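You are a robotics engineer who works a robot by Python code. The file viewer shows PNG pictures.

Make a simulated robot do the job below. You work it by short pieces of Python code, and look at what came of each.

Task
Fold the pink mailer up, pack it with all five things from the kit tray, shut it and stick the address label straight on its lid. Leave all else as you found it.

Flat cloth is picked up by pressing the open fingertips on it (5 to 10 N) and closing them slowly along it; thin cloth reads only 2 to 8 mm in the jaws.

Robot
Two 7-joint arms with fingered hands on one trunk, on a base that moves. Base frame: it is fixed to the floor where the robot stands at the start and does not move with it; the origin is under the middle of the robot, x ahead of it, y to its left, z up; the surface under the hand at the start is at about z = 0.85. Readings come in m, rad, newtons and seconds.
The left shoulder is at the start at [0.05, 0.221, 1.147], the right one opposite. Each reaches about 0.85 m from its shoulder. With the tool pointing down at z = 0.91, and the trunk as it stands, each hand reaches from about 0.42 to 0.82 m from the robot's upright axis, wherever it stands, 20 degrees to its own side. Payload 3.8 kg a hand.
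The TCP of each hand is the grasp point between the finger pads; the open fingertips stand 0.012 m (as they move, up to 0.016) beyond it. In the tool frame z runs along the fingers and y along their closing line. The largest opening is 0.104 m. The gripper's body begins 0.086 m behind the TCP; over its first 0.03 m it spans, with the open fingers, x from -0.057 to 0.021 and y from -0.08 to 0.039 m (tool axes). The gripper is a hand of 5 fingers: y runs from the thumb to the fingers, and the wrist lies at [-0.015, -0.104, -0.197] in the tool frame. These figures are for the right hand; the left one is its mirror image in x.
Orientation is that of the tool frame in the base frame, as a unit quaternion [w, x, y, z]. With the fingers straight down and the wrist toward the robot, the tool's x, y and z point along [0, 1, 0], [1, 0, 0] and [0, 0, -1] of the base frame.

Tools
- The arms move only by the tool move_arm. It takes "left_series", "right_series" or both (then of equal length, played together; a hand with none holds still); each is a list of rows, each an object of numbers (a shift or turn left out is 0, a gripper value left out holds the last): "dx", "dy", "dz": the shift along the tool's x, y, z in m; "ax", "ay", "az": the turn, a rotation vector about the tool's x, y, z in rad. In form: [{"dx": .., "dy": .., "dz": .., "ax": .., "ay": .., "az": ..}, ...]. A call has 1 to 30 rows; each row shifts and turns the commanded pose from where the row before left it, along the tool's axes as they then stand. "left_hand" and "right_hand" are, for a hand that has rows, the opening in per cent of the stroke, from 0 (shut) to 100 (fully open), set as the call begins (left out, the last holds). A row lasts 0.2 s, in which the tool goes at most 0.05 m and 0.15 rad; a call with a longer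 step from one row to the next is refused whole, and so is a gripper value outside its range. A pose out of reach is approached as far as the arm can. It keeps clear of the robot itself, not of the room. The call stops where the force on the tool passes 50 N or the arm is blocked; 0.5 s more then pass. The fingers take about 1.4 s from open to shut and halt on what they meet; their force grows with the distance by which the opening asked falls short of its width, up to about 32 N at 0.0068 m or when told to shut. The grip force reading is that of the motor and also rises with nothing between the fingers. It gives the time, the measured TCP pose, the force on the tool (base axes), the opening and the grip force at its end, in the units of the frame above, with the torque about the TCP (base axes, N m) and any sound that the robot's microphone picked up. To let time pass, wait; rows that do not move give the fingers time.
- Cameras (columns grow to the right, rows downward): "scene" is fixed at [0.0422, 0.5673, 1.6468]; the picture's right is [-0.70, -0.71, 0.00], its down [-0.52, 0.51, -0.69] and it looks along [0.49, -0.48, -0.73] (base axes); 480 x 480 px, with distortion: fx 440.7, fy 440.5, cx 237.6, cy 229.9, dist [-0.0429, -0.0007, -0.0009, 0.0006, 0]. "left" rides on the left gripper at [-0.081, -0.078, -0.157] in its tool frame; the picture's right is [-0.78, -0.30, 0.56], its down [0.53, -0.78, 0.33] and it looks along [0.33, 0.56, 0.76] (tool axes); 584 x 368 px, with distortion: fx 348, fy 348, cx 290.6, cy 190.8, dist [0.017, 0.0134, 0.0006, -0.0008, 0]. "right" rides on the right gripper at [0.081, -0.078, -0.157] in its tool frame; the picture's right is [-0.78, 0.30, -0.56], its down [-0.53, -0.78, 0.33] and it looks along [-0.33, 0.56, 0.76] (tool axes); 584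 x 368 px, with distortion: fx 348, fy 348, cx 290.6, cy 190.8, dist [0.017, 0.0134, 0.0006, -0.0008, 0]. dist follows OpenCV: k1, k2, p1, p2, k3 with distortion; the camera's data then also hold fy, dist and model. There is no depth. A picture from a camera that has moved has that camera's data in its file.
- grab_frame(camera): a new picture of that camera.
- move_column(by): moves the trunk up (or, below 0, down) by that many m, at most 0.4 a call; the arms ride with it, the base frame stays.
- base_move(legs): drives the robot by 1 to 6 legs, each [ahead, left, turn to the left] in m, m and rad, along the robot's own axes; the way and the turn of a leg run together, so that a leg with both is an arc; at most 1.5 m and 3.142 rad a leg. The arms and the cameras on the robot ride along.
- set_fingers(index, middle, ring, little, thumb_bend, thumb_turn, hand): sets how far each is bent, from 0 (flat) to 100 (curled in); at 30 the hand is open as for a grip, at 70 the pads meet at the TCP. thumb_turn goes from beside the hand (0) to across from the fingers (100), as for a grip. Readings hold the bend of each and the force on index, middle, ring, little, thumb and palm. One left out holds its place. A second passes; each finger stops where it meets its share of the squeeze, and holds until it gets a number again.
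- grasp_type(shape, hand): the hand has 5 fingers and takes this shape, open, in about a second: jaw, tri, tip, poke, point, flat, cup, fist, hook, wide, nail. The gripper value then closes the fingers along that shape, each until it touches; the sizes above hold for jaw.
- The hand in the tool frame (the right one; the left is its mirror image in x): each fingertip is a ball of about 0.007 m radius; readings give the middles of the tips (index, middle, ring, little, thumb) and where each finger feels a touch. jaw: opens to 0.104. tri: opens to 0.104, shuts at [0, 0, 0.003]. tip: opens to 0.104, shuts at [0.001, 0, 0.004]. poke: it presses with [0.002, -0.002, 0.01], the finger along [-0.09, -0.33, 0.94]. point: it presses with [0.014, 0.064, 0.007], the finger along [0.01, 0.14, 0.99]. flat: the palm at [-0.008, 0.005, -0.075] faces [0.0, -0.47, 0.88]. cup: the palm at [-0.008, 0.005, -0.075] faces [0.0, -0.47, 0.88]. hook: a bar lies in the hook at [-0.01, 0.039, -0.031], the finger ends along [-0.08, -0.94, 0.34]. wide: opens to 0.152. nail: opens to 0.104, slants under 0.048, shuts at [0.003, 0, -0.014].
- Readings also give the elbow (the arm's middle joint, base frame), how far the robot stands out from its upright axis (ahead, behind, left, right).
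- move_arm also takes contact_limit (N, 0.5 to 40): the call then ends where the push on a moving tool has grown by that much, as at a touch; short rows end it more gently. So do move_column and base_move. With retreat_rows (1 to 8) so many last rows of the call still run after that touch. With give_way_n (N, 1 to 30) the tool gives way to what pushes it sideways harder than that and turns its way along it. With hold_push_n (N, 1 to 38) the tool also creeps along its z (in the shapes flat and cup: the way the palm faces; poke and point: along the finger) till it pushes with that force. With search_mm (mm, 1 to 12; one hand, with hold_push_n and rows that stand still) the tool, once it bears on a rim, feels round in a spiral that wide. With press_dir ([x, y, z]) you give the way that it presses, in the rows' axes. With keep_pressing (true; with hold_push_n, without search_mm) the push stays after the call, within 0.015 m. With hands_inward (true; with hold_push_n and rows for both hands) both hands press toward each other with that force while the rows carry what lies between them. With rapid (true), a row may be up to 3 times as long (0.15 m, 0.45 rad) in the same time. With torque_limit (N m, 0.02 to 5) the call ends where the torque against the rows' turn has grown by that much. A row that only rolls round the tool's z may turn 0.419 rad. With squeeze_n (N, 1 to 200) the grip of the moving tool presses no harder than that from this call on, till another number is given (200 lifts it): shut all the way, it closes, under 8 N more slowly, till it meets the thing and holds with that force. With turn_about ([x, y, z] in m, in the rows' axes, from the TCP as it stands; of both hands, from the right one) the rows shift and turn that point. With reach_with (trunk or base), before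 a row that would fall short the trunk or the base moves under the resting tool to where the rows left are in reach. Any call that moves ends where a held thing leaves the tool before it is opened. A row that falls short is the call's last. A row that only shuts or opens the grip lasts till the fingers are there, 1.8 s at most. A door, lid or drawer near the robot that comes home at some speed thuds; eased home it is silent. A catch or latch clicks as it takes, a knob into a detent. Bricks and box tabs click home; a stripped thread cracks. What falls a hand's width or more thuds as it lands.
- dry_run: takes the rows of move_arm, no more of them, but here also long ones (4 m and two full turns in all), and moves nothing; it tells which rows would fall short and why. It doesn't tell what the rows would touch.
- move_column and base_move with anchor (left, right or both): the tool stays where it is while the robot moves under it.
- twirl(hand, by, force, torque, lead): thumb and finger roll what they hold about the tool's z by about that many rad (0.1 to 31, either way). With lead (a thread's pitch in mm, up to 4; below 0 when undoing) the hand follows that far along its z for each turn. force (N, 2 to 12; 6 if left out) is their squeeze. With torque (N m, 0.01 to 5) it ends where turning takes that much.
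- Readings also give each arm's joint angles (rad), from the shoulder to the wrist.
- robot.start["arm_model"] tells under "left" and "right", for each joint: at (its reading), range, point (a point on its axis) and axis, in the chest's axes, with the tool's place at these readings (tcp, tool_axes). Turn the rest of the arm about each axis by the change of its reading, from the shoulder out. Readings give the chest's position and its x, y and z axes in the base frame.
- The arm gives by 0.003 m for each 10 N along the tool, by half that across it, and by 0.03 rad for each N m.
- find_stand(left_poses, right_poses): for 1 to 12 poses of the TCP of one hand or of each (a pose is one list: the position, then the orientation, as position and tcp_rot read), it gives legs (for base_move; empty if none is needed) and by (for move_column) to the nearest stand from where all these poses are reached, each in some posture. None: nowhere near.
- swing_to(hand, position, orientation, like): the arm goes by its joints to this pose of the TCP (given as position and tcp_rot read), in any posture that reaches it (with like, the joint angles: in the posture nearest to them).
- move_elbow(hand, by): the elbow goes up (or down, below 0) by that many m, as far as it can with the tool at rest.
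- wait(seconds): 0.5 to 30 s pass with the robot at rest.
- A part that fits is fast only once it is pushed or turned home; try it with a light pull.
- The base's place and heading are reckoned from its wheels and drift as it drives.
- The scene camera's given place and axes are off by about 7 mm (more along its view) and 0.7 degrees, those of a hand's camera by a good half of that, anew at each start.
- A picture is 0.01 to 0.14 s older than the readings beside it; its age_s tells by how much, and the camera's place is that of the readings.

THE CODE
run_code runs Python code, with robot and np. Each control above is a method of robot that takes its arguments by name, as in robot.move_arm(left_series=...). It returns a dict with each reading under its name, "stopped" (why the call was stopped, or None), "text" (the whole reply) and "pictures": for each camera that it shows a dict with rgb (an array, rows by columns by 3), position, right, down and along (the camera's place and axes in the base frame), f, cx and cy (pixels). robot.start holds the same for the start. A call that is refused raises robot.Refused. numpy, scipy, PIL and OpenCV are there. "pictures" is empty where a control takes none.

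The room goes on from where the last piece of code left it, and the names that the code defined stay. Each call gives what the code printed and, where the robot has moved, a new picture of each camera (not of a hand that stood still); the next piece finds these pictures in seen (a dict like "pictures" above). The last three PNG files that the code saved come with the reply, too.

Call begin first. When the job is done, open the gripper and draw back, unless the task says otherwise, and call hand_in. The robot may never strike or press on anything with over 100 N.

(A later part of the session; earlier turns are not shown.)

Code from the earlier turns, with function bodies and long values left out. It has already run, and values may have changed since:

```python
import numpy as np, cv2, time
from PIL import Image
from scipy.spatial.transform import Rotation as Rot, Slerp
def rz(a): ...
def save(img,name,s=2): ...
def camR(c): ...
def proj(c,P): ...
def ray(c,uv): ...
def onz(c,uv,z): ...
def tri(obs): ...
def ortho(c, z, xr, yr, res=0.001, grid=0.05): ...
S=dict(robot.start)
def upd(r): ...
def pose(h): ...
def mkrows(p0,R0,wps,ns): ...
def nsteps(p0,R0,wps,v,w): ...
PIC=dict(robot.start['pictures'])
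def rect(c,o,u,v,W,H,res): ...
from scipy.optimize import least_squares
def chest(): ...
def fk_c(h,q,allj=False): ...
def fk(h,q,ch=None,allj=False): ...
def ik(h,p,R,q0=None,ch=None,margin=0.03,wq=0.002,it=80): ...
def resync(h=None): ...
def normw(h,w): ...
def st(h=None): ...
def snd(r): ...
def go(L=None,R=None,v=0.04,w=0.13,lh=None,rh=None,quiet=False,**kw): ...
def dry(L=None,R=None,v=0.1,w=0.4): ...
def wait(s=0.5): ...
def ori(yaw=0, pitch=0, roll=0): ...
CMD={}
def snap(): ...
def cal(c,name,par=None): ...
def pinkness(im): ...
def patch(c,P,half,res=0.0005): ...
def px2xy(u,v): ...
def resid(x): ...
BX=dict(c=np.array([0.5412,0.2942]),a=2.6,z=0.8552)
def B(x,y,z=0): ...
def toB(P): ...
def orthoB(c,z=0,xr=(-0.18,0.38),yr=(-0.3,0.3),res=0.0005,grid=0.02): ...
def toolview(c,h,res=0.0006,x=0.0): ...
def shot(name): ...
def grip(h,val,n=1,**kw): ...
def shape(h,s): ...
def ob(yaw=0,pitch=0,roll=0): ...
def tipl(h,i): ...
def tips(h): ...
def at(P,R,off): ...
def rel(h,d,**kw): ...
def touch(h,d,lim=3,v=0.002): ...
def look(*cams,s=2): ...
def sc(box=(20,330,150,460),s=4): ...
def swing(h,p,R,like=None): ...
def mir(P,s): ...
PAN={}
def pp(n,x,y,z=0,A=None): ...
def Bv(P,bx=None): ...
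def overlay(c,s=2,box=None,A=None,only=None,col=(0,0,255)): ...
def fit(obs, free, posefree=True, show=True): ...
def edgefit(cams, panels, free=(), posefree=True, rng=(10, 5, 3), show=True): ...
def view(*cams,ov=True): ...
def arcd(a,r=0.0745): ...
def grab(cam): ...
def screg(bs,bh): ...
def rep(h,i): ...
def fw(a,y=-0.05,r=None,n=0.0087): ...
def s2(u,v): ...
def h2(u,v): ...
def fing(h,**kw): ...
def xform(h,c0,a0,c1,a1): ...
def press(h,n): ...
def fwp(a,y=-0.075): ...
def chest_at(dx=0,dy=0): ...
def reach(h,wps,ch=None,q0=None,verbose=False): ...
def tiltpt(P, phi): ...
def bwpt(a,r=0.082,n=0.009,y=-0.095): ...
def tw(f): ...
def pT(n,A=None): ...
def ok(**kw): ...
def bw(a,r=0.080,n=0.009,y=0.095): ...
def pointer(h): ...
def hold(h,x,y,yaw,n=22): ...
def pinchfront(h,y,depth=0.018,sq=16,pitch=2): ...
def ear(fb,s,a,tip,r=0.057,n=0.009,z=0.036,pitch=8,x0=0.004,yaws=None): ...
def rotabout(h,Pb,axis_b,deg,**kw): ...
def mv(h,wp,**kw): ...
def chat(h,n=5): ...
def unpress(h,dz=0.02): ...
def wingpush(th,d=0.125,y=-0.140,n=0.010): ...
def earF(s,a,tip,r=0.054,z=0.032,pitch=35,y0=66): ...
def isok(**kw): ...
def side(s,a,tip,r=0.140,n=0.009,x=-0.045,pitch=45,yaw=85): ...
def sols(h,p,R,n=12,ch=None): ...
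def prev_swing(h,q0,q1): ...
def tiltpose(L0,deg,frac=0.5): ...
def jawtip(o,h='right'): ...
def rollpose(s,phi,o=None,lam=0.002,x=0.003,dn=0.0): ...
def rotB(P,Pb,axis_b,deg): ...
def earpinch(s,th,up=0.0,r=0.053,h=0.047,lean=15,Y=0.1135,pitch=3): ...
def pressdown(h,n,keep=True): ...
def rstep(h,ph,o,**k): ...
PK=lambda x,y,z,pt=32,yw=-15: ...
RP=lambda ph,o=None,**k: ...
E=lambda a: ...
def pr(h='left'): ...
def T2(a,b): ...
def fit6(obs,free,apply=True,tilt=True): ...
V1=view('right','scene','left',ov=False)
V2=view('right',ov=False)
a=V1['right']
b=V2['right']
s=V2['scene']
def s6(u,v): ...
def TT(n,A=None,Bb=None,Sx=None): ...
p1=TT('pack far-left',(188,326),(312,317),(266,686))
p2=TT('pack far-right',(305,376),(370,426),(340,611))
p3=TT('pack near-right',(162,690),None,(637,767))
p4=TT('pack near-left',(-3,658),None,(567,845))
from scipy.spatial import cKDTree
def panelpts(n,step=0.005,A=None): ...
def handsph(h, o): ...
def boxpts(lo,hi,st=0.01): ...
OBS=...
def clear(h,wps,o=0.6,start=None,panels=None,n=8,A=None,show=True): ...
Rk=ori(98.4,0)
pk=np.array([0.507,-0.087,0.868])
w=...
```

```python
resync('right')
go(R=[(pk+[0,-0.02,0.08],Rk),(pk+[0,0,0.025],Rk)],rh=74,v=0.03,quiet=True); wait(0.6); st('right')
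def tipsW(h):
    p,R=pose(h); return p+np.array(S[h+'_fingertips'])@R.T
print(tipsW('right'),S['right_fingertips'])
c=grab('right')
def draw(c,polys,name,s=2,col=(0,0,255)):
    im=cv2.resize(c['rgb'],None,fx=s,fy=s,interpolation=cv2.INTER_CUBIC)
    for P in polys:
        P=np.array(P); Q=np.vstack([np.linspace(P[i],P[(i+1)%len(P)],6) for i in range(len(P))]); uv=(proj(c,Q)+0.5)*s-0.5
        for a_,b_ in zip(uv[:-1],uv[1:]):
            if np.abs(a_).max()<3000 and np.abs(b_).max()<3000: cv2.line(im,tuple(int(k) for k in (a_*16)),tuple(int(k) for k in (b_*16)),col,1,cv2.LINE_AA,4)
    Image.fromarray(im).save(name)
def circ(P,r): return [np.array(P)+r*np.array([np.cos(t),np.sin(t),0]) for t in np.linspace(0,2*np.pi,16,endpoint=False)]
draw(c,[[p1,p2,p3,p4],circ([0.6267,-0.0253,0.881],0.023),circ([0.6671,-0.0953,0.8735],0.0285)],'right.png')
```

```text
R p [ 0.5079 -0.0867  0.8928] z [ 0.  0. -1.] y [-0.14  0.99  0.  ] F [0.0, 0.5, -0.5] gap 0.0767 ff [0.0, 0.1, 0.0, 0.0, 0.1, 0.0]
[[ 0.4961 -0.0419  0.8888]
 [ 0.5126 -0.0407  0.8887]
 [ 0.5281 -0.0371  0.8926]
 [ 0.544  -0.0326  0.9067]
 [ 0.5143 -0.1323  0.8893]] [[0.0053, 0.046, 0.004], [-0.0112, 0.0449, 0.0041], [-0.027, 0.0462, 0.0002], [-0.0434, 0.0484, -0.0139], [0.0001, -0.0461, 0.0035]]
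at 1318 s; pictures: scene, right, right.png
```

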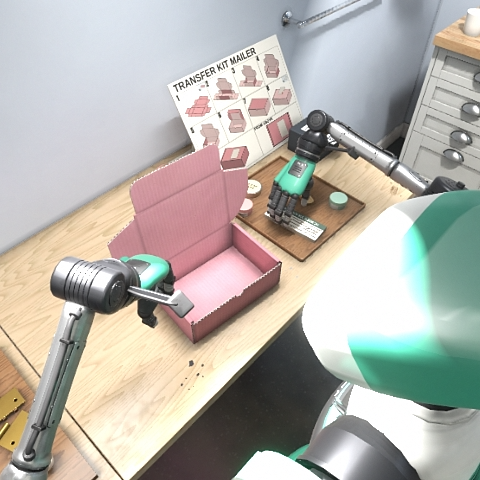

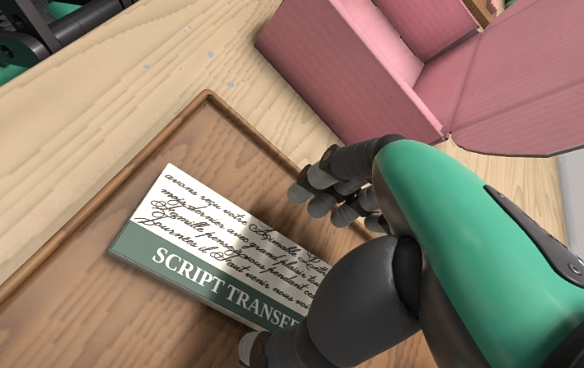

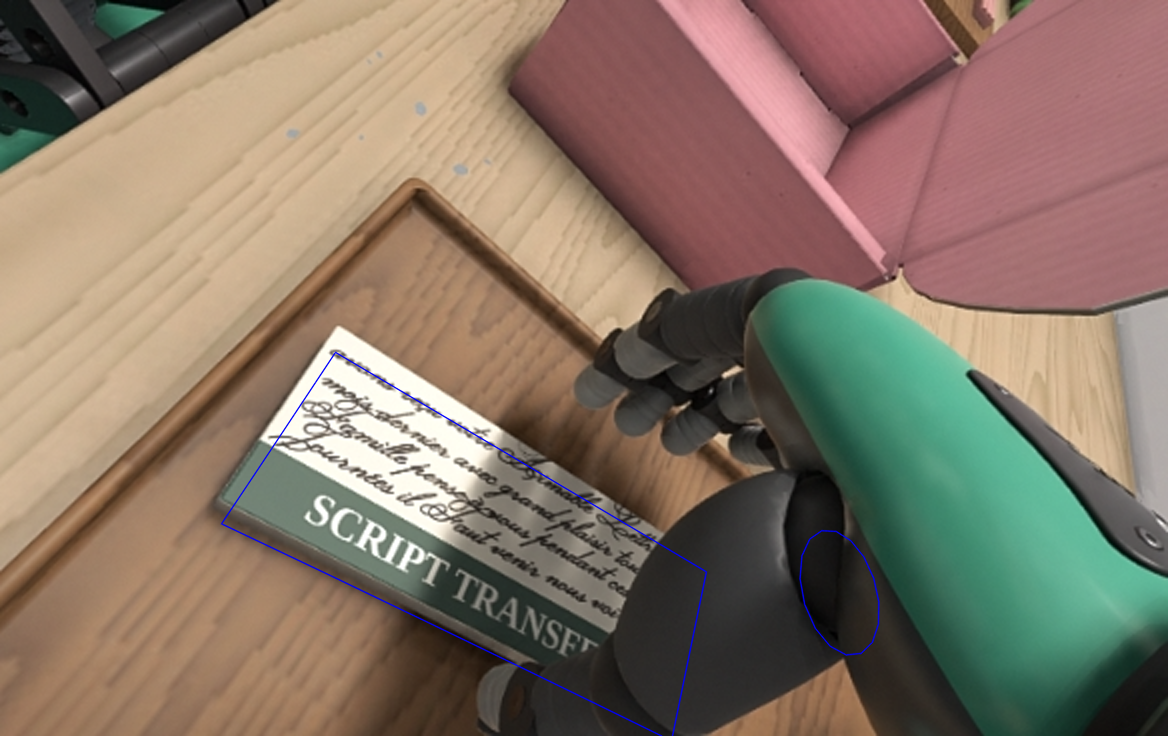

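```python
for n,o in (('near-left',[(c,h2(338,326)),(a,h2(-3,658)),(s,s6(567,845))]),('near-right',[(c,h2(219,499)),(a,h2(162,690)),(s,s6(637,767))]),('nl2',[(c,h2(338,326)),(a,h2(-3,658))]),('nr2',[(c,h2(219,499)),(a,h2(162,690))])):
    print(n,tri(o))
for z in (0.864,0.867): print(z,onz(c,[h2(338,326),h2(219,499),h2(660,530),h2(545,657)],z))
```

```text
near-left (array([ 0.4275, -0.0675,  0.8668]), [4.791353612259935, 5.984466633299645, 1.016572940352573])
near-right (array([ 0.4352, -0.1234,  0.8646]), [5.033162588162283, 3.7957886671862506, 0.914911621482375])
nl2 (array([ 0.427 , -0.0719,  0.8788]), [1.8542457275137416, 1.6990103823542506])
nr2 (array([ 0.4343, -0.1251,  0.8766]), [2.7071915314417283, 1.804077166698676])
0.864 [[ 0.4252 -0.0638  0.864 ]
 [ 0.433  -0.1221  0.864 ]
 [ 0.5532 -0.0462  0.864 ]
 [ 0.5328 -0.1066  0.864 ]]
0.867 [[ 0.4254 -0.0655  0.867 ]
 [ 0.433  -0.1228  0.867 ]
 [ 0.5514 -0.0481  0.867 ]
 [ 0.5313 -0.1076  0.867 ]]
at 1318 s; pictures: none, as the robot has not moved
```

```python
go(R=(np.array([0.504,-0.084,0.880]),Rk),v=0.01,quiet=True)
r=go(R=(np.array([0.504,-0.084,0.860]),Rk),v=0.002,contact_limit=2.5); print(tipsW('right')[:,2])
wait(0.5); st('right')
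```

```text
STOPPED: stopped in row 9 (right hand): the force on the tool changed by as muc
 err [1.1 1.  6.1] 0.1 deg | R p [ 0.5051 -0.083   0.8661] z [ 0.  0. -1.] y [-0.14  0.99  0.  ] F [-0.1, -0.9, 1.3] gap 0.0766 ff [0.1, 1.4, 0.0, 0.1, 0.1, 0.0]
[0.8621 0.862  0.8659 0.88   0.8626]
R p [ 0.5051 -0.083   0.8662] z [ 0.  0. -1.] y [-0.14  0.99  0.  ] F [0.0, -0.1, 1.4] gap 0.0766 ff [0.0, 1.4, 0.0, 0.0, 0.0, 0.0]
at 1322 s; pictures: scene, right
```

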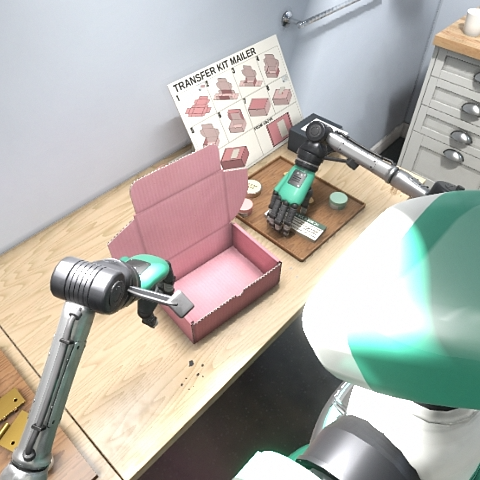

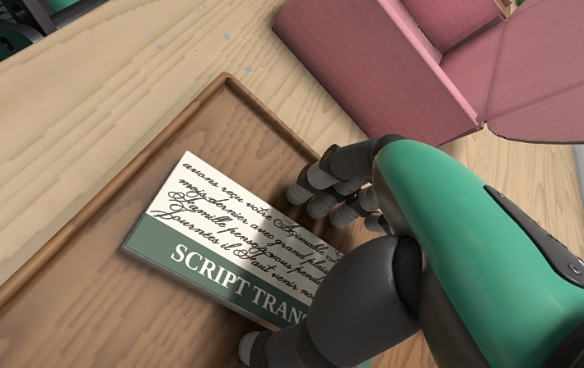

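```python
p,R=CMD['right']; go(R=(p+[0,0,0.0005],R),v=0.002,quiet=True)
grip('right',40,1,squeeze_n=8); wait(0.5); st('right'); print(tipsW('right'))
p,R=CMD['right']; go(R=(p+[0,0,0.024],R),v=0.006,quiet=True); wait(0.5); st('right'); print(S['right_mean force'])
view('right',ov=False)
```

```text
R p [ 0.5055 -0.0842  0.8674] z [ 0. -0. -1.] y [-0.14  0.99 -0.  ] F [0.4, 0.9, 1.6] gap 0.052 ff [5.3, 2.3, 1.1, 0.0, 7.4, 0.1]
[[ 0.4946 -0.0525  0.8633]
 [ 0.5108 -0.0503  0.8642]
 [ 0.5292 -0.0485  0.8672]
 [ 0.5439 -0.0489  0.8792]
 [ 0.5106 -0.1199  0.8648]]
R p [ 0.5063 -0.0833  0.8892] z [ 0. -0. -1.] y [-0.14  0.99 -0.  ] F [0.0, -0.1, -0.7] gap 0.0517 ff [4.4, 2.3, 0.9, 0.0, 7.6, 0.0]
[0.08, -0.31, -0.45]
at 1325 s; pictures: scene, right, right.png
```

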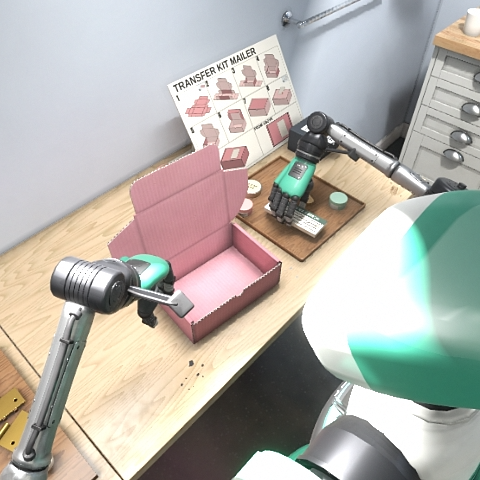

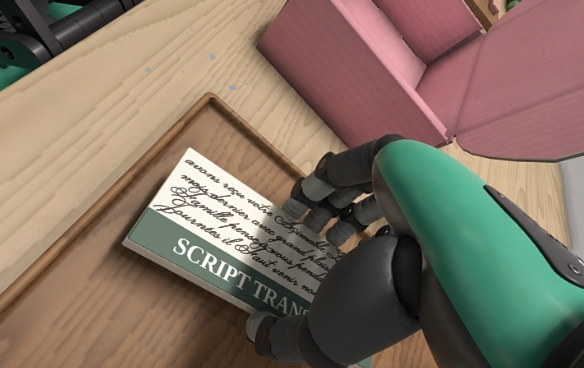

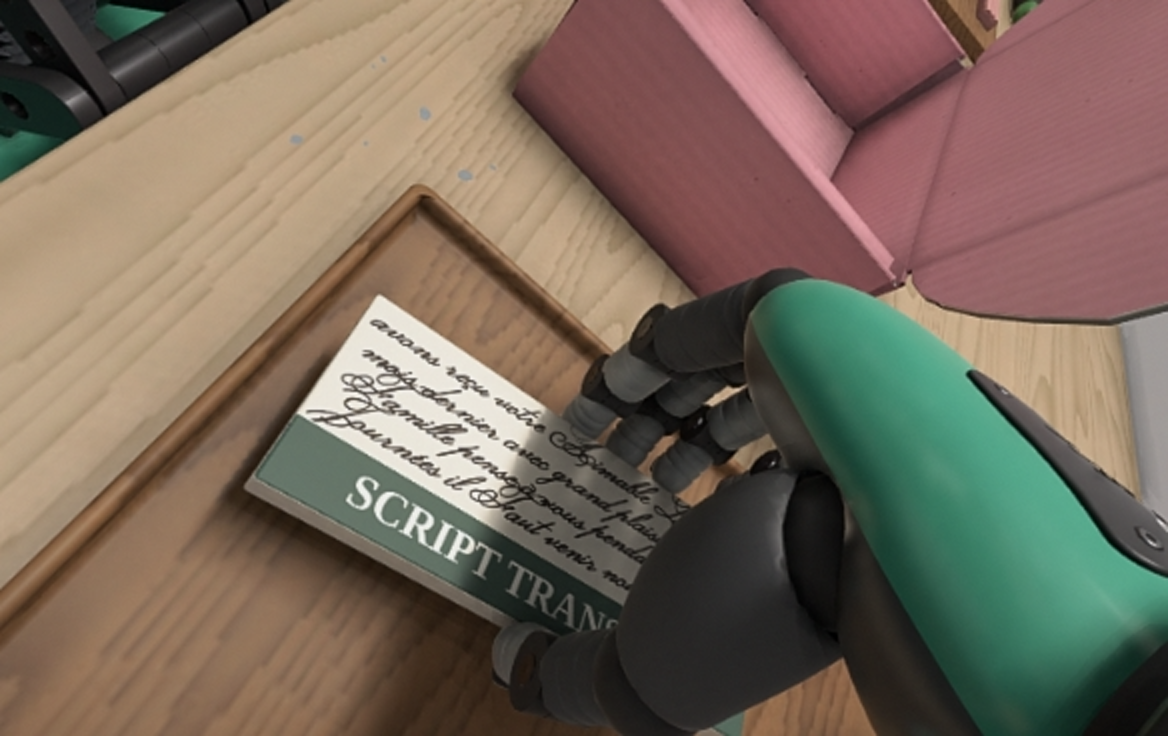

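```python
w=[(np.array([0.50,-0.085,0.93]),Rk),(np.array([0.475,-0.01,0.965]),ori(45,0)),(B(-0.005,-0.08,0.112),ob(0,0)),(B(0.005,0,0.108),ob(0,0))]
print(isok(R=w)); clear('right',w,0.55)
go(R=w,v=0.018,w=0.08,quiet=True); wait(0.5); st('right')
view('right','left','scene')
```

```text
ok
  leg 0 clear 48 mm ('wR', 'fing', np.float64(1.0))
  leg 1 clear 25 mm ('wR', 'fing', np.float64(0.75))
  leg 2 clear 19 mm ('wR', 'fing', np.float64(0.25))
  leg 3 clear 21 mm ('lid', 'fing', np.float64(1.0))
R p [0.5045 0.1925 0.9627] z [ 0. -0. -1.] y [ 1.   -0.07  0.  ] F [-0.1, -0.2, -0.3] gap 0.0517 ff [4.4, 2.2, 0.9, 0.1, 7.5, 0.0]
at 1333 s; pictures: scene, right, right.png, left.png, scene.png
```

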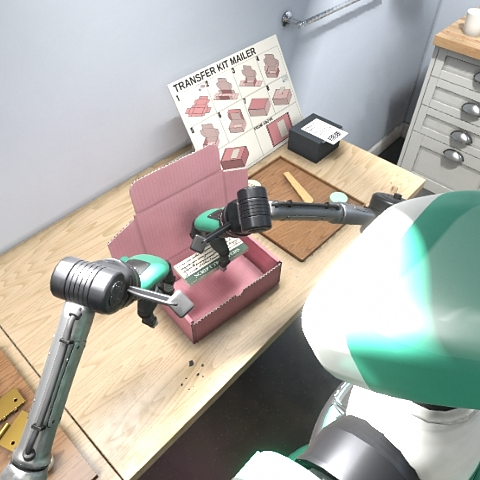

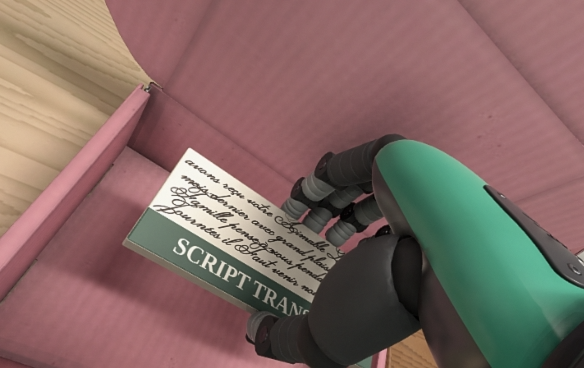

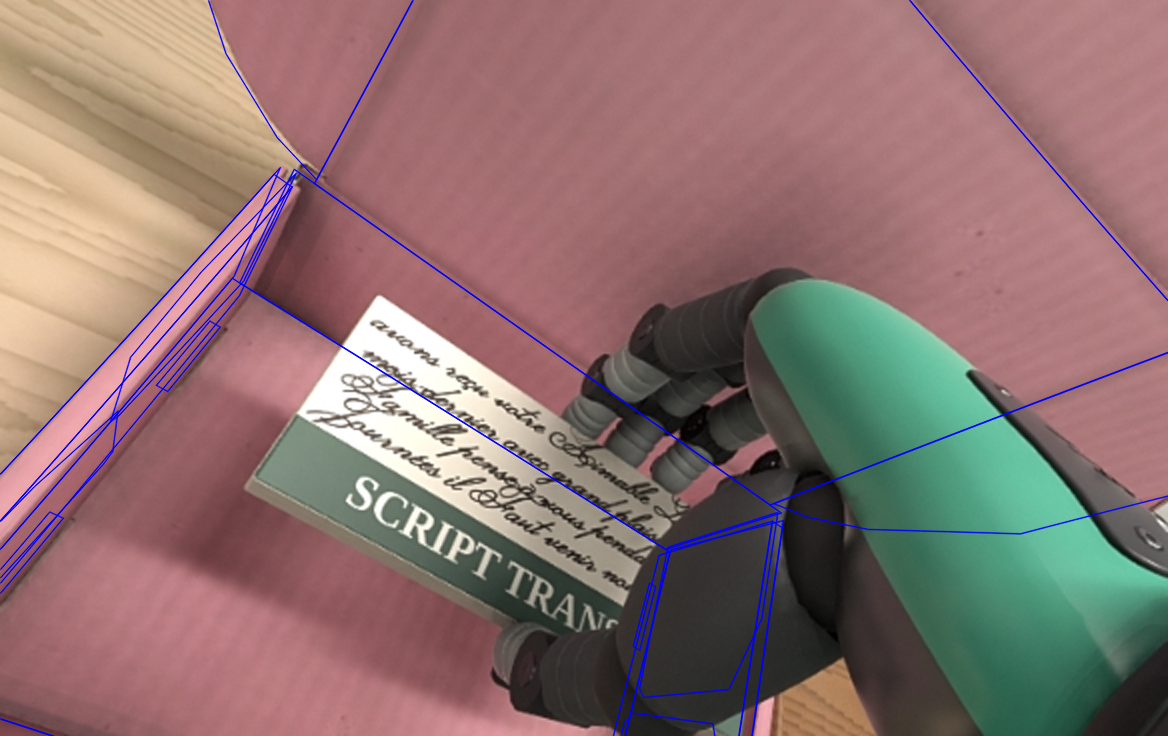

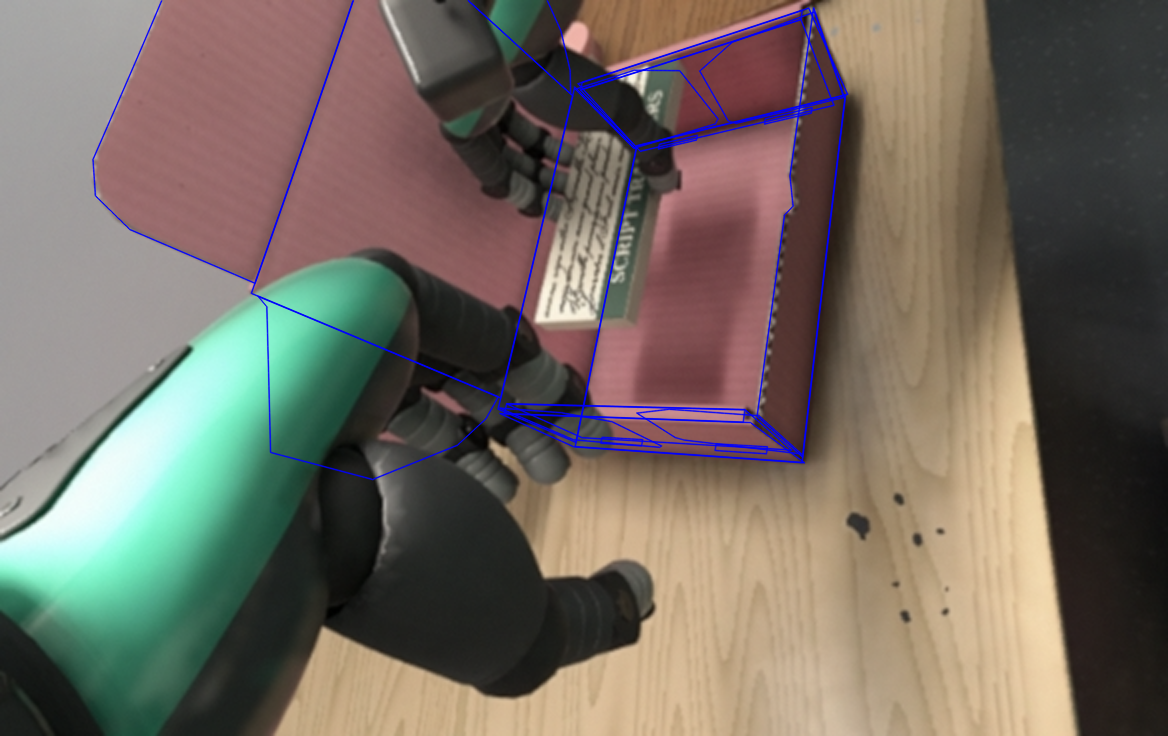

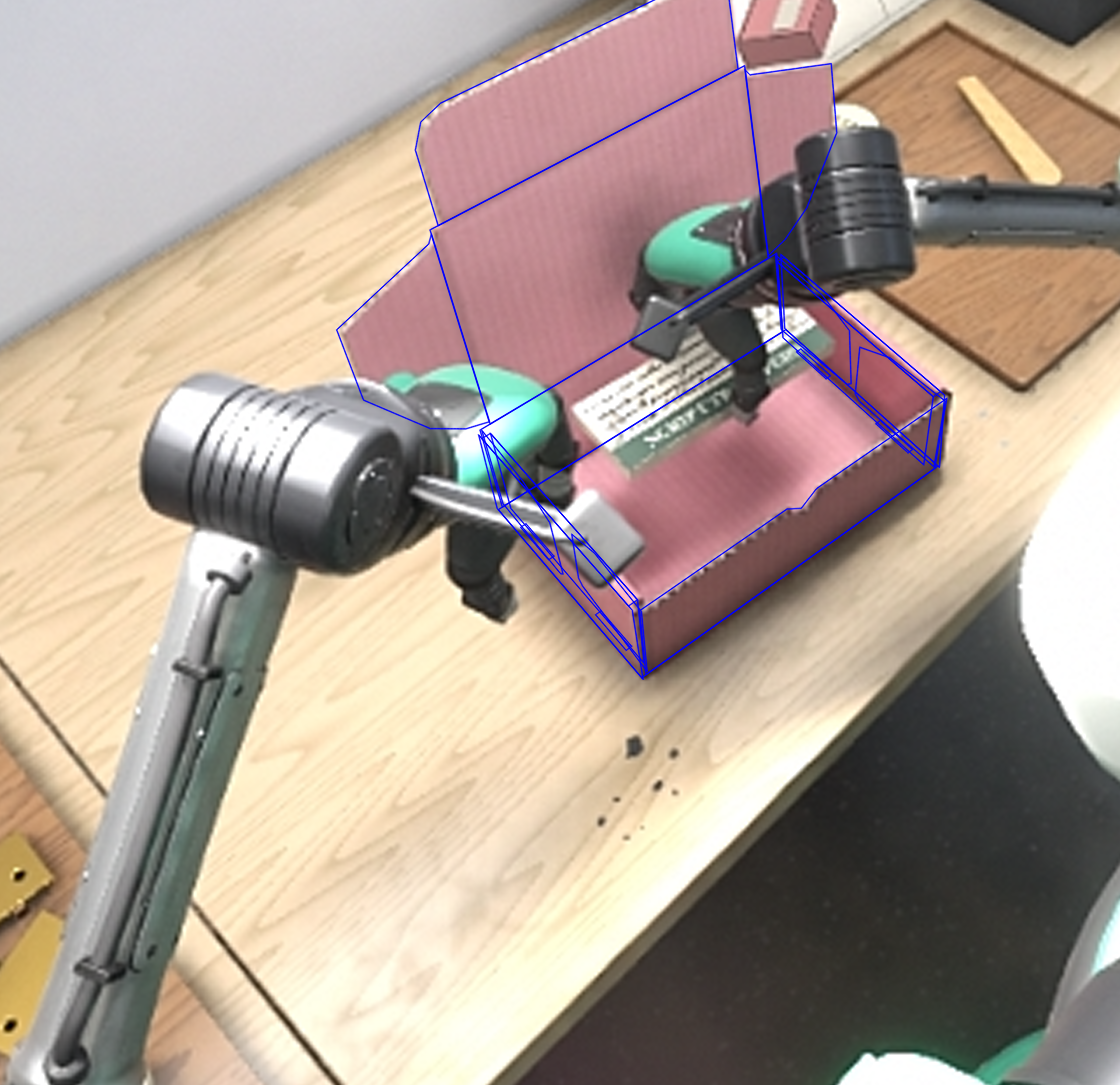

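```python
resync('right')
go(R=(B(0.008,0,0.026),ob(0,0)),v=0.012,quiet=True)
touch('right',[0,0,-0.018],lim=2); print(toB(pose('right')[0]))
grip('right',64,3); wait(0.5); st('right'); print(tips('right'))
rel('right',[-0.004,0,0.03],v=0.008,quiet=True)
view('right','left')
```

```text
STOPPED: stopped in row 9 (right hand): the force on the tool changed by as muc
 err [-0.8 -1.   3.1] 0.0 deg | R p [0.5043 0.1917 0.865 ] z [ 0.  0. -1.] y [ 1.   -0.08  0.  ] F [0.0, -0.1, 0.7] gap 0.0519 ff [4.7, 2.9, 0.8, 0.0, 7.6, 0.1]
[ 0.0073 -0.0011  0.0111]
R p [0.5044 0.1917 0.8648] z [ 0.  0. -1.] y [ 1.   -0.07  0.  ] F [0.5, -0.2, 0.9] gap 0.0667 ff [0.0, 0.5, 0.1, 0.0, 0.0, 0.1]
[[ 0.0476  0.005   0.007 ]
 [ 0.0483 -0.0121  0.0067]
 [ 0.0489 -0.0293  0.0109]
 [ 0.0502 -0.043   0.023 ]
 [-0.0328 -0.0016  0.0079]]
at 1340 s; pictures: scene, right, right.png, left.png
```

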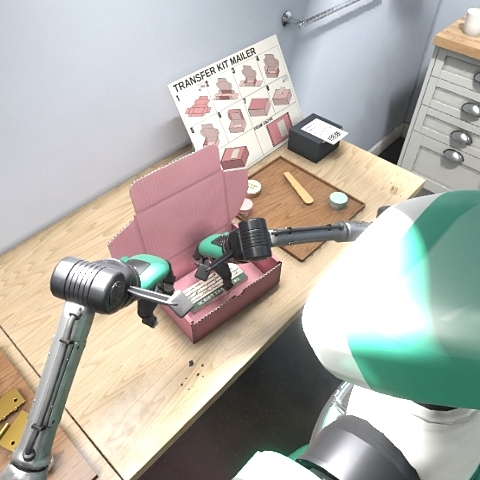

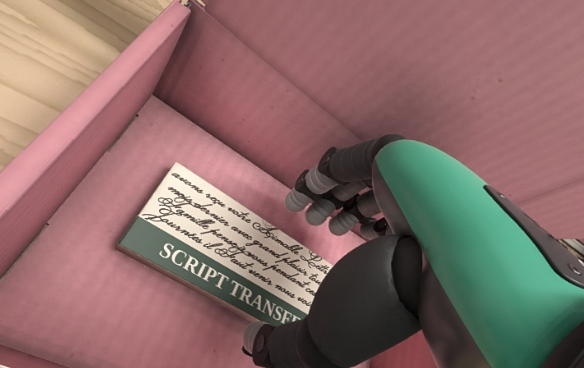

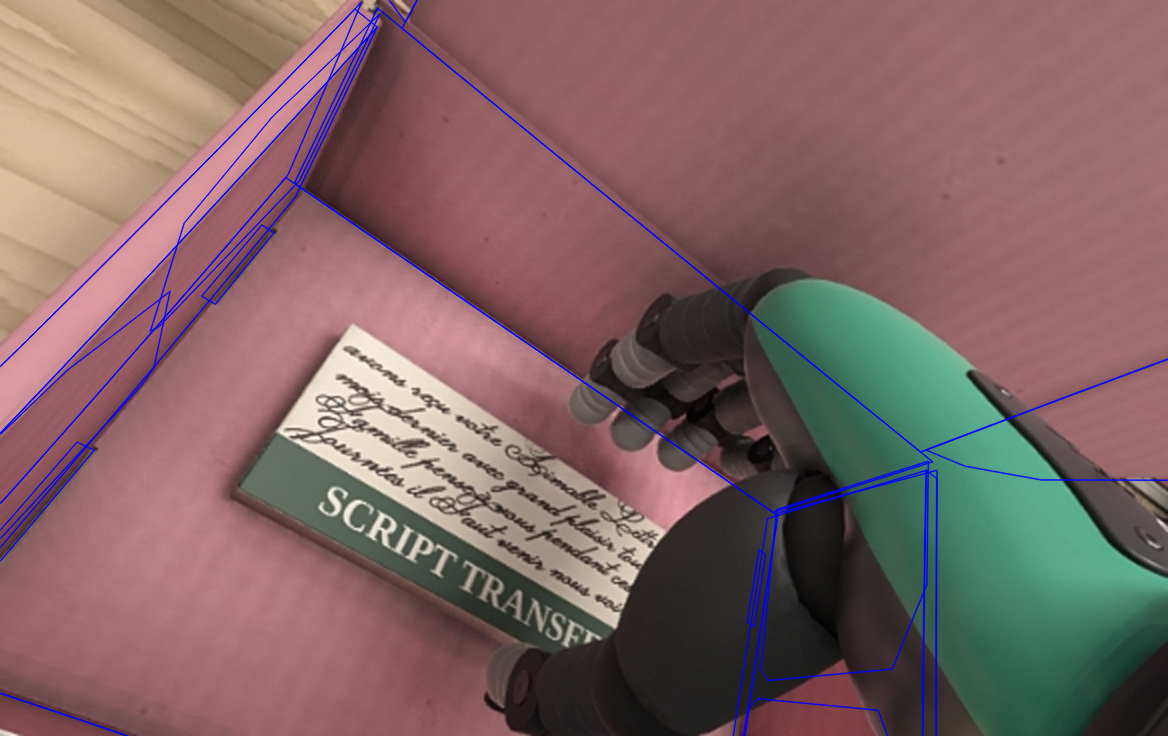

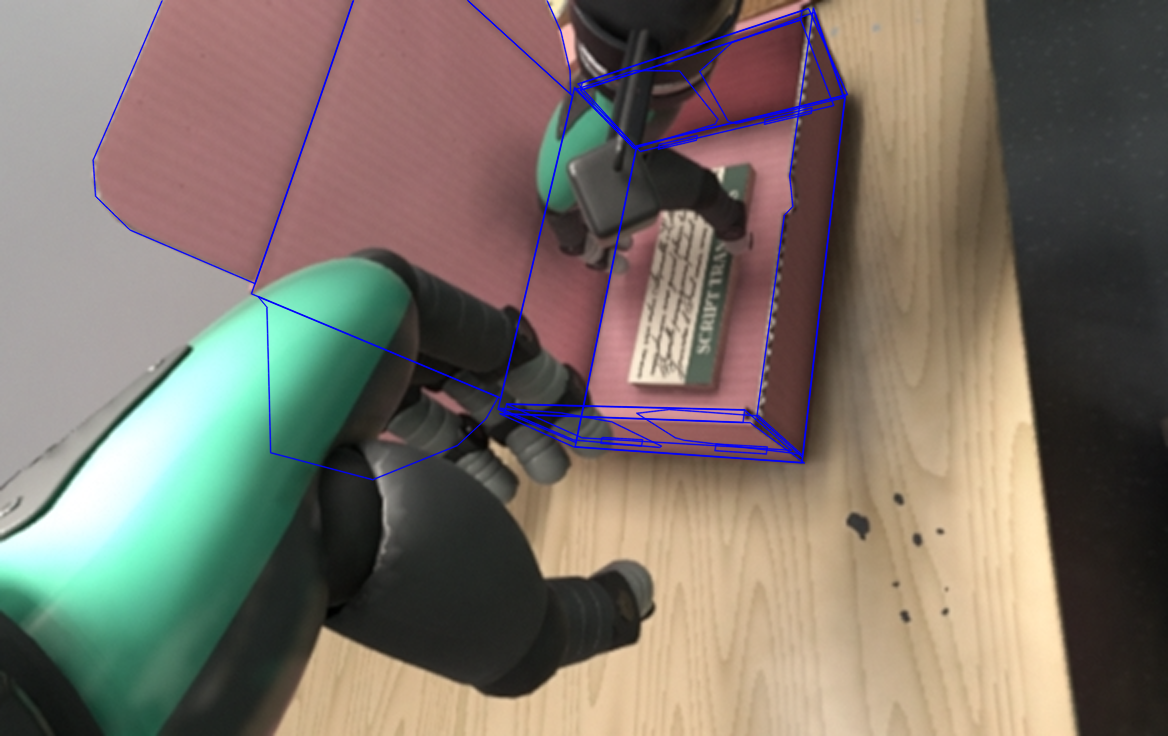

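```python
w=[(B(-0.002,0,0.11),ob(0,0)),(B(-0.03,0,0.115),ob(30,0)),(B(-0.04,0,0.115),ob(90,0))]
print(isok(R=w+[(B(-0.04,0,0.013),ob(90,0)),(B(0.01,0,0.013),ob(90,0))])); clear('right',w+[(B(-0.04,0,0.013),ob(90,0)),(B(0.01,0,0.013),ob(90,0))],0.55)
go(R=w,v=0.025,quiet=True); shape('right','tip'); grip('right',55,3); wait(0.5); print(tips('right'),S['right_fingertips'])
view('right','left')
```

```text
ok
  leg 0 clear 17 mm ('back', 'fing', np.float64(0.125))
  leg 1 clear 31 mm ('lid', 'fing', np.float64(0.125))
  leg 2 clear 33 mm ('front', 'thumb', np.float64(0.125))
  leg 3 clear 18 mm ('front', 'fing', np.float64(1.0))
  leg 4 clear 14 mm ('back', 'fing', np.float64(1.0))
[[-0.0415  0.0366  0.112 ]
 [-0.0325 -0.0034  0.1631]
 [-0.0152 -0.006   0.1711]
 [-0.0042 -0.0066  0.1771]
 [-0.0409 -0.0365  0.1123]] [[0.0002, 0.0355, 0.0039], [-0.0087, -0.0044, -0.0473], [-0.026, -0.007, -0.0553], [-0.037, -0.0075, -0.0614], [-0.0005, -0.0376, 0.0035]]
at 1347 s; pictures: scene, right, right.png, left.png
```

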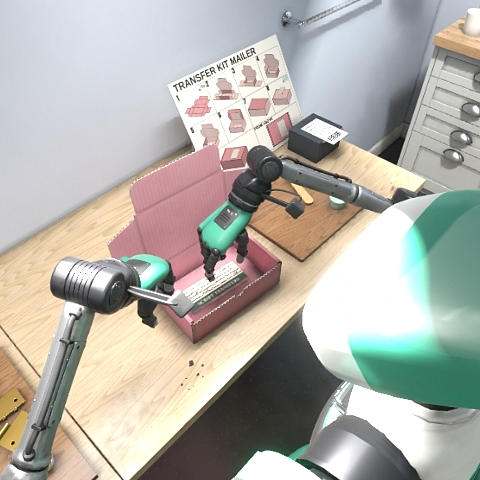

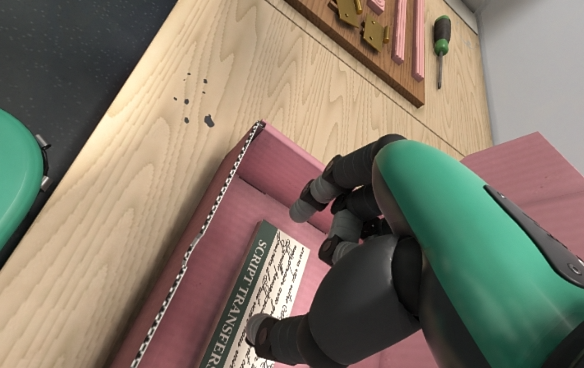

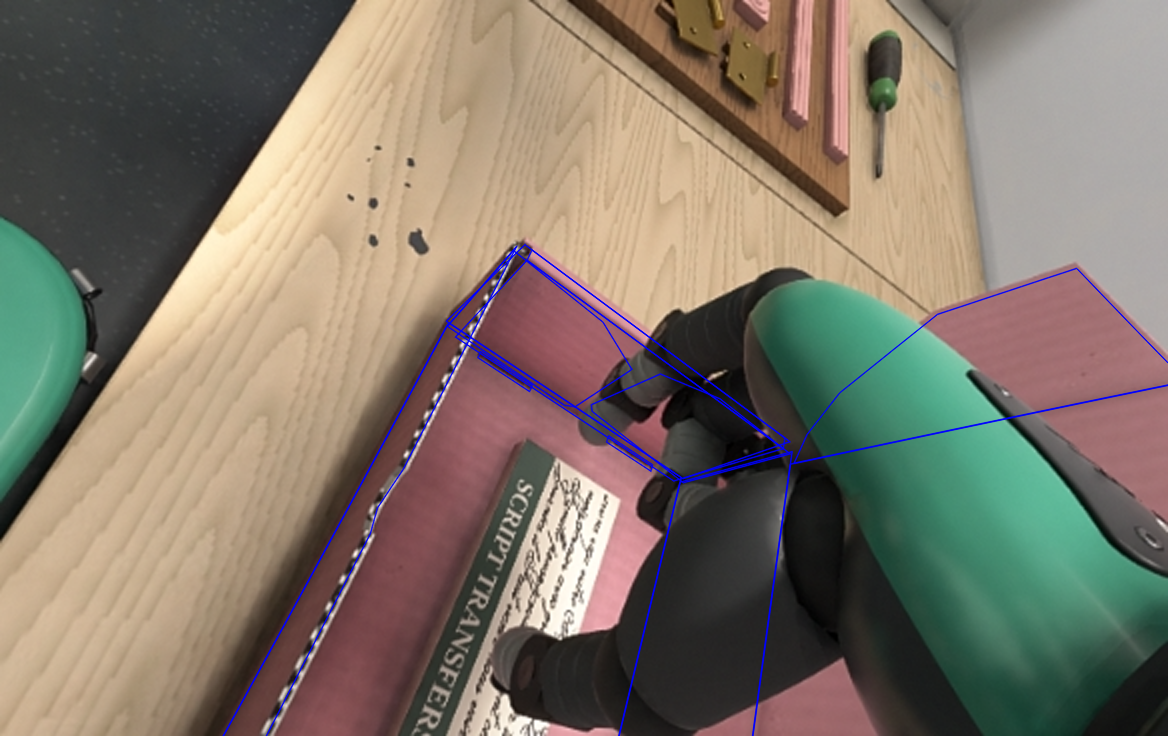

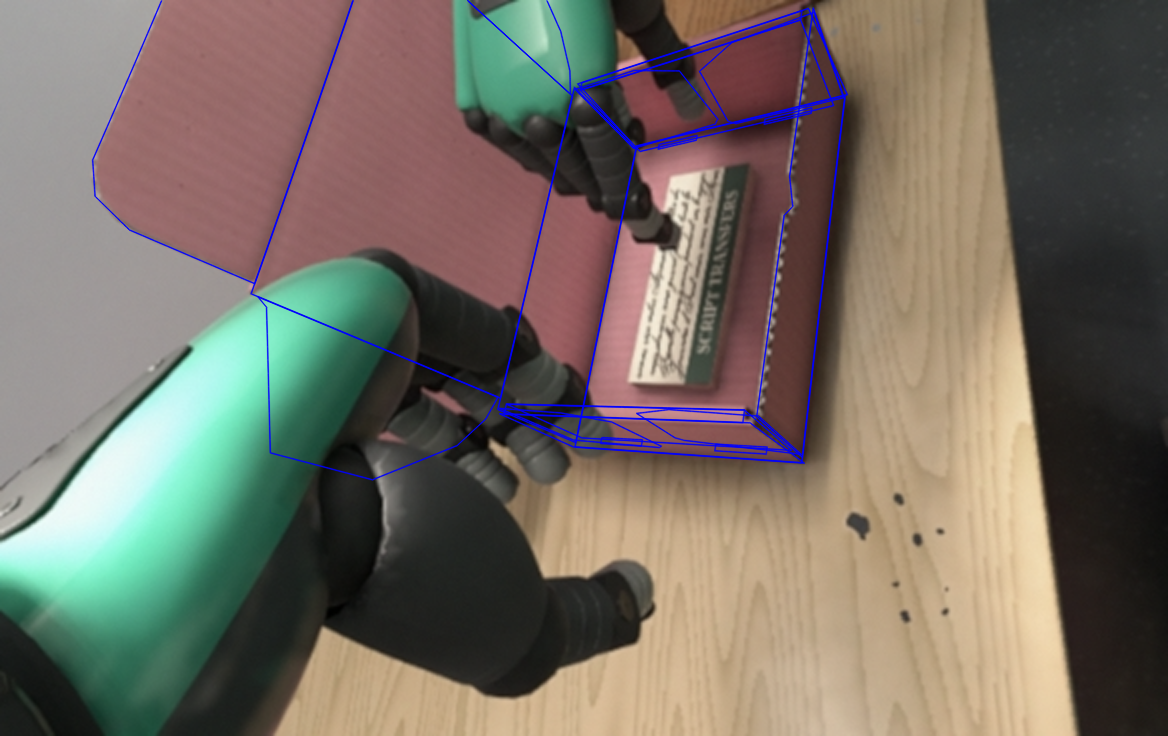

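```python
cl=PIC['left']; print(toB(onz(cl,[h2(629,382),h2(714,386),h2(750,165),h2(671,175)],BX['z']+0.0115)))
resync('right')
go(R=(B(-0.040,0,0.024),ob(90,0)),v=0.015,quiet=True)
touch('right',[0,0,-0.016],lim=2); print(tips('right')[[0,4]])
rel('right',[0,0,0.002],v=0.004,quiet=True)
p=toB(CMD['right'][0]); go(R=(B(0.004,0,p[2]),ob(90,0)),v=0.005,quiet=True); wait(0.5); st('right'); print(tips('right')[[0,4]])
rel('right',[-0.006,0,0.0],v=0.006,quiet=True); rel('right',[-0.01,0,0.10],v=0.025,quiet=True)
view('right','left')
```

```text
[[ 0.0348  0.0755  0.0115]
 [-0.0244  0.078   0.0115]
 [-0.0256 -0.0704  0.0115]
 [ 0.0324 -0.0751  0.0115]]
STOPPED: stopped in row 8 (right hand): the force on the tool changed by as muc
 err [-0.5 -1.1  4.1] 0.2 deg | R p [0.4567 0.1954 0.866 ] z [-0.  0. -1.] y [0.08 1.   0.  ] F [0.9, -0.7, 0.8] gap 0.0576 ff [0.1, 0.0, 0.0, 0.1, 0.9, 0.1]
[[-0.0406  0.0344  0.0083]
 [-0.04   -0.0387  0.0086]]
R p [0.5017 0.1922 0.8661] z [ 0. -0. -1.] y [ 0.08  1.   -0.  ] F [-0.2, 0.3, 0.3] gap 0.0562 ff [0.0, 0.0, 0.1, 0.1, 0.0, 0.1]
[[ 0.0044  0.0347  0.0083]
 [ 0.0041 -0.0378  0.0094]]
at 1357 s; pictures: scene, right, right.png, left.png
```

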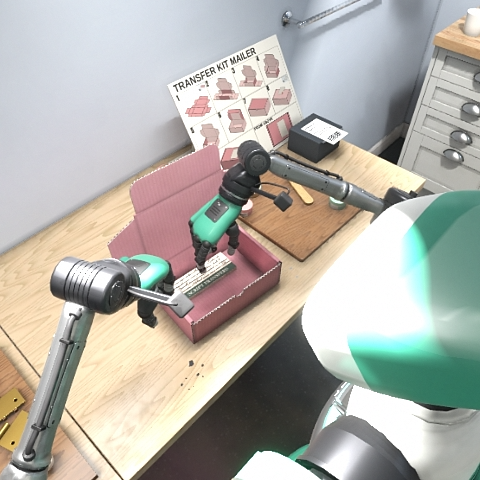

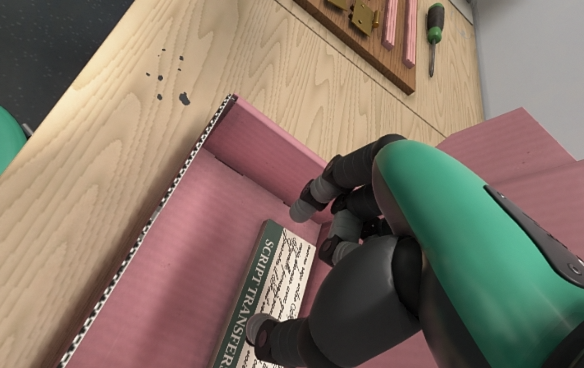

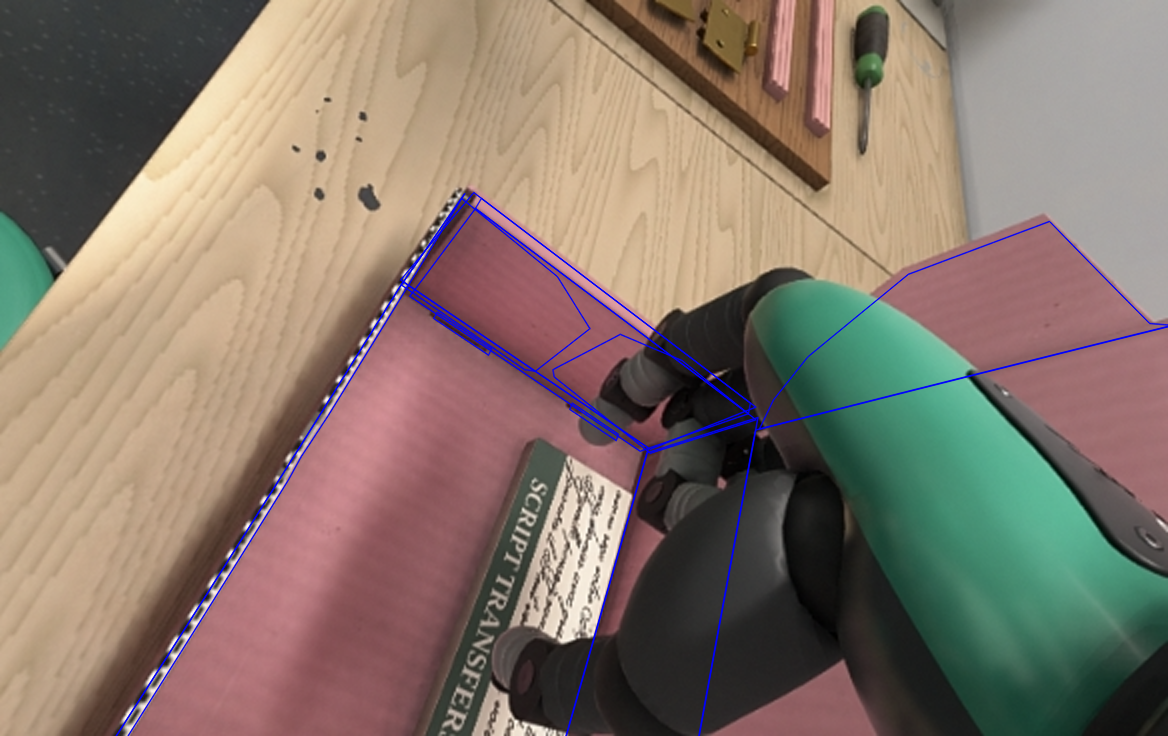

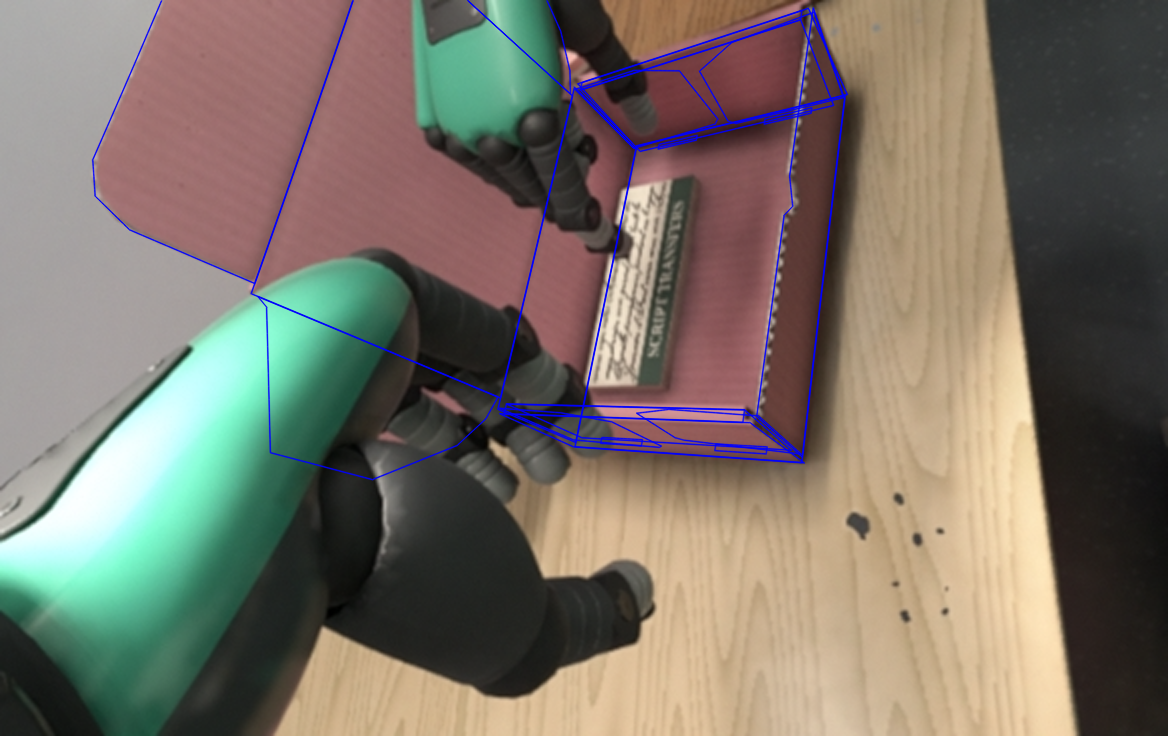

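```python
def planereg(c0,c1,z=0.850,mask=None,show=True):
    # planar transform taking old base coords to new ones, from features on the table plane
    sift=cv2.SIFT_create(contrastThreshold=0.01)
    g=[cv2.cvtColor(cv2.resize(c['rgb'],None,fx=2,fy=2,interpolation=cv2.INTER_CUBIC),cv2.COLOR_RGB2GRAY) for c in (c0,c1)]
    k=[sift.detectAndCompute(x,None) for x in g]
    m=[a_ for a_,b_ in cv2.BFMatcher().knnMatch(k[0][1],k[1][1],k=2) if a_.distance<0.75*b_.distance]
    u0=np.array([h2(*k[0][0][x.queryIdx].pt) for x in m]); u1=np.array([h2(*k[1][0][x.trainIdx].pt) for x in m])
    P0=onz(c0,u0,z)[:,:2]; P1=onz(c1,u1,z)[:,:2]
    col=np.array([c0['rgb'][int(v),int(u)] for u,v in u0]).astype(float)
    good=(P0[:,0]>0.34)&(P0[:,0]<0.9)&(col[:,0]>col[:,2]+15)&(col[:,1]>col[:,2]+8)&(np.linalg.norm(P0-P1,axis=1)<0.04)
    P0,P1=P0[good],P1[good]; cen=P0.mean(0)
    f=lambda x: ((P0-cen)@rz(x[2])[:2,:2].T+cen+x[:2]*0.001-P1).ravel()*1000
    s_=least_squares(f,np.r_[np.median(P1-P0,0)*1000,0],loss='cauchy',f_scale=0.7)
    if show: print('n',len(P0),'centre',cen,'shift mm,deg',s_.x.round(2),'med',np.median(np.abs(s_.fun)).round(2))
    R=rz(s_.x[2]); t=np.r_[cen+s_.x[:2]*0.001,0]-R@np.r_[cen,0]
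    return R,t,s_.x[2]
rel('right',[-0.015,-0.02,0.03],v=0.02,quiet=True); wait(0.8)
L0=grab('left'); R0_=grab('right')
r=upd(robot.base_move(legs=[[0.036,-0.15,0.0]],anchor='both')); snd(r); print(r['stopped'],S['robot x, y, heading'])
wait(0.8); resync(); st()
L1=grab('left'); R1_=grab('right')
TL=planereg(L0,L1); TR=planereg(R0_,R1_)
view('scene','right','left')
```

```text
None [0.0429, 0.133, 0.031]
L p [0.4191 0.3837 1.0578] z [ 0. -0. -1.] y [ 0.5  -0.86  0.  ] F [-0.3, 0.0, 0.5] gap 0.0293 ff [0.0, 0.1, 0.1, 0.1, 0.0, 0.0]
R p [0.4684 0.1809 0.9975] z [-0. -0. -1.] y [ 0.08  1.   -0.  ] F [-0.1, -0.6, 0.6] gap 0.0562 ff [0.0, 0.1, 0.0, 0.1, 0.1, 0.0]
n 502 centre [0.4666 0.3086] shift mm,deg [ 0.01 -0.95 -0.06] med 0.18
n 902 centre [0.4999 0.4467] shift mm,deg [ 0.37 -2.51 -0.1 ] med 0.58
at 1363 s; pictures: scene, right, left, scene.png, right.png, left.png
```

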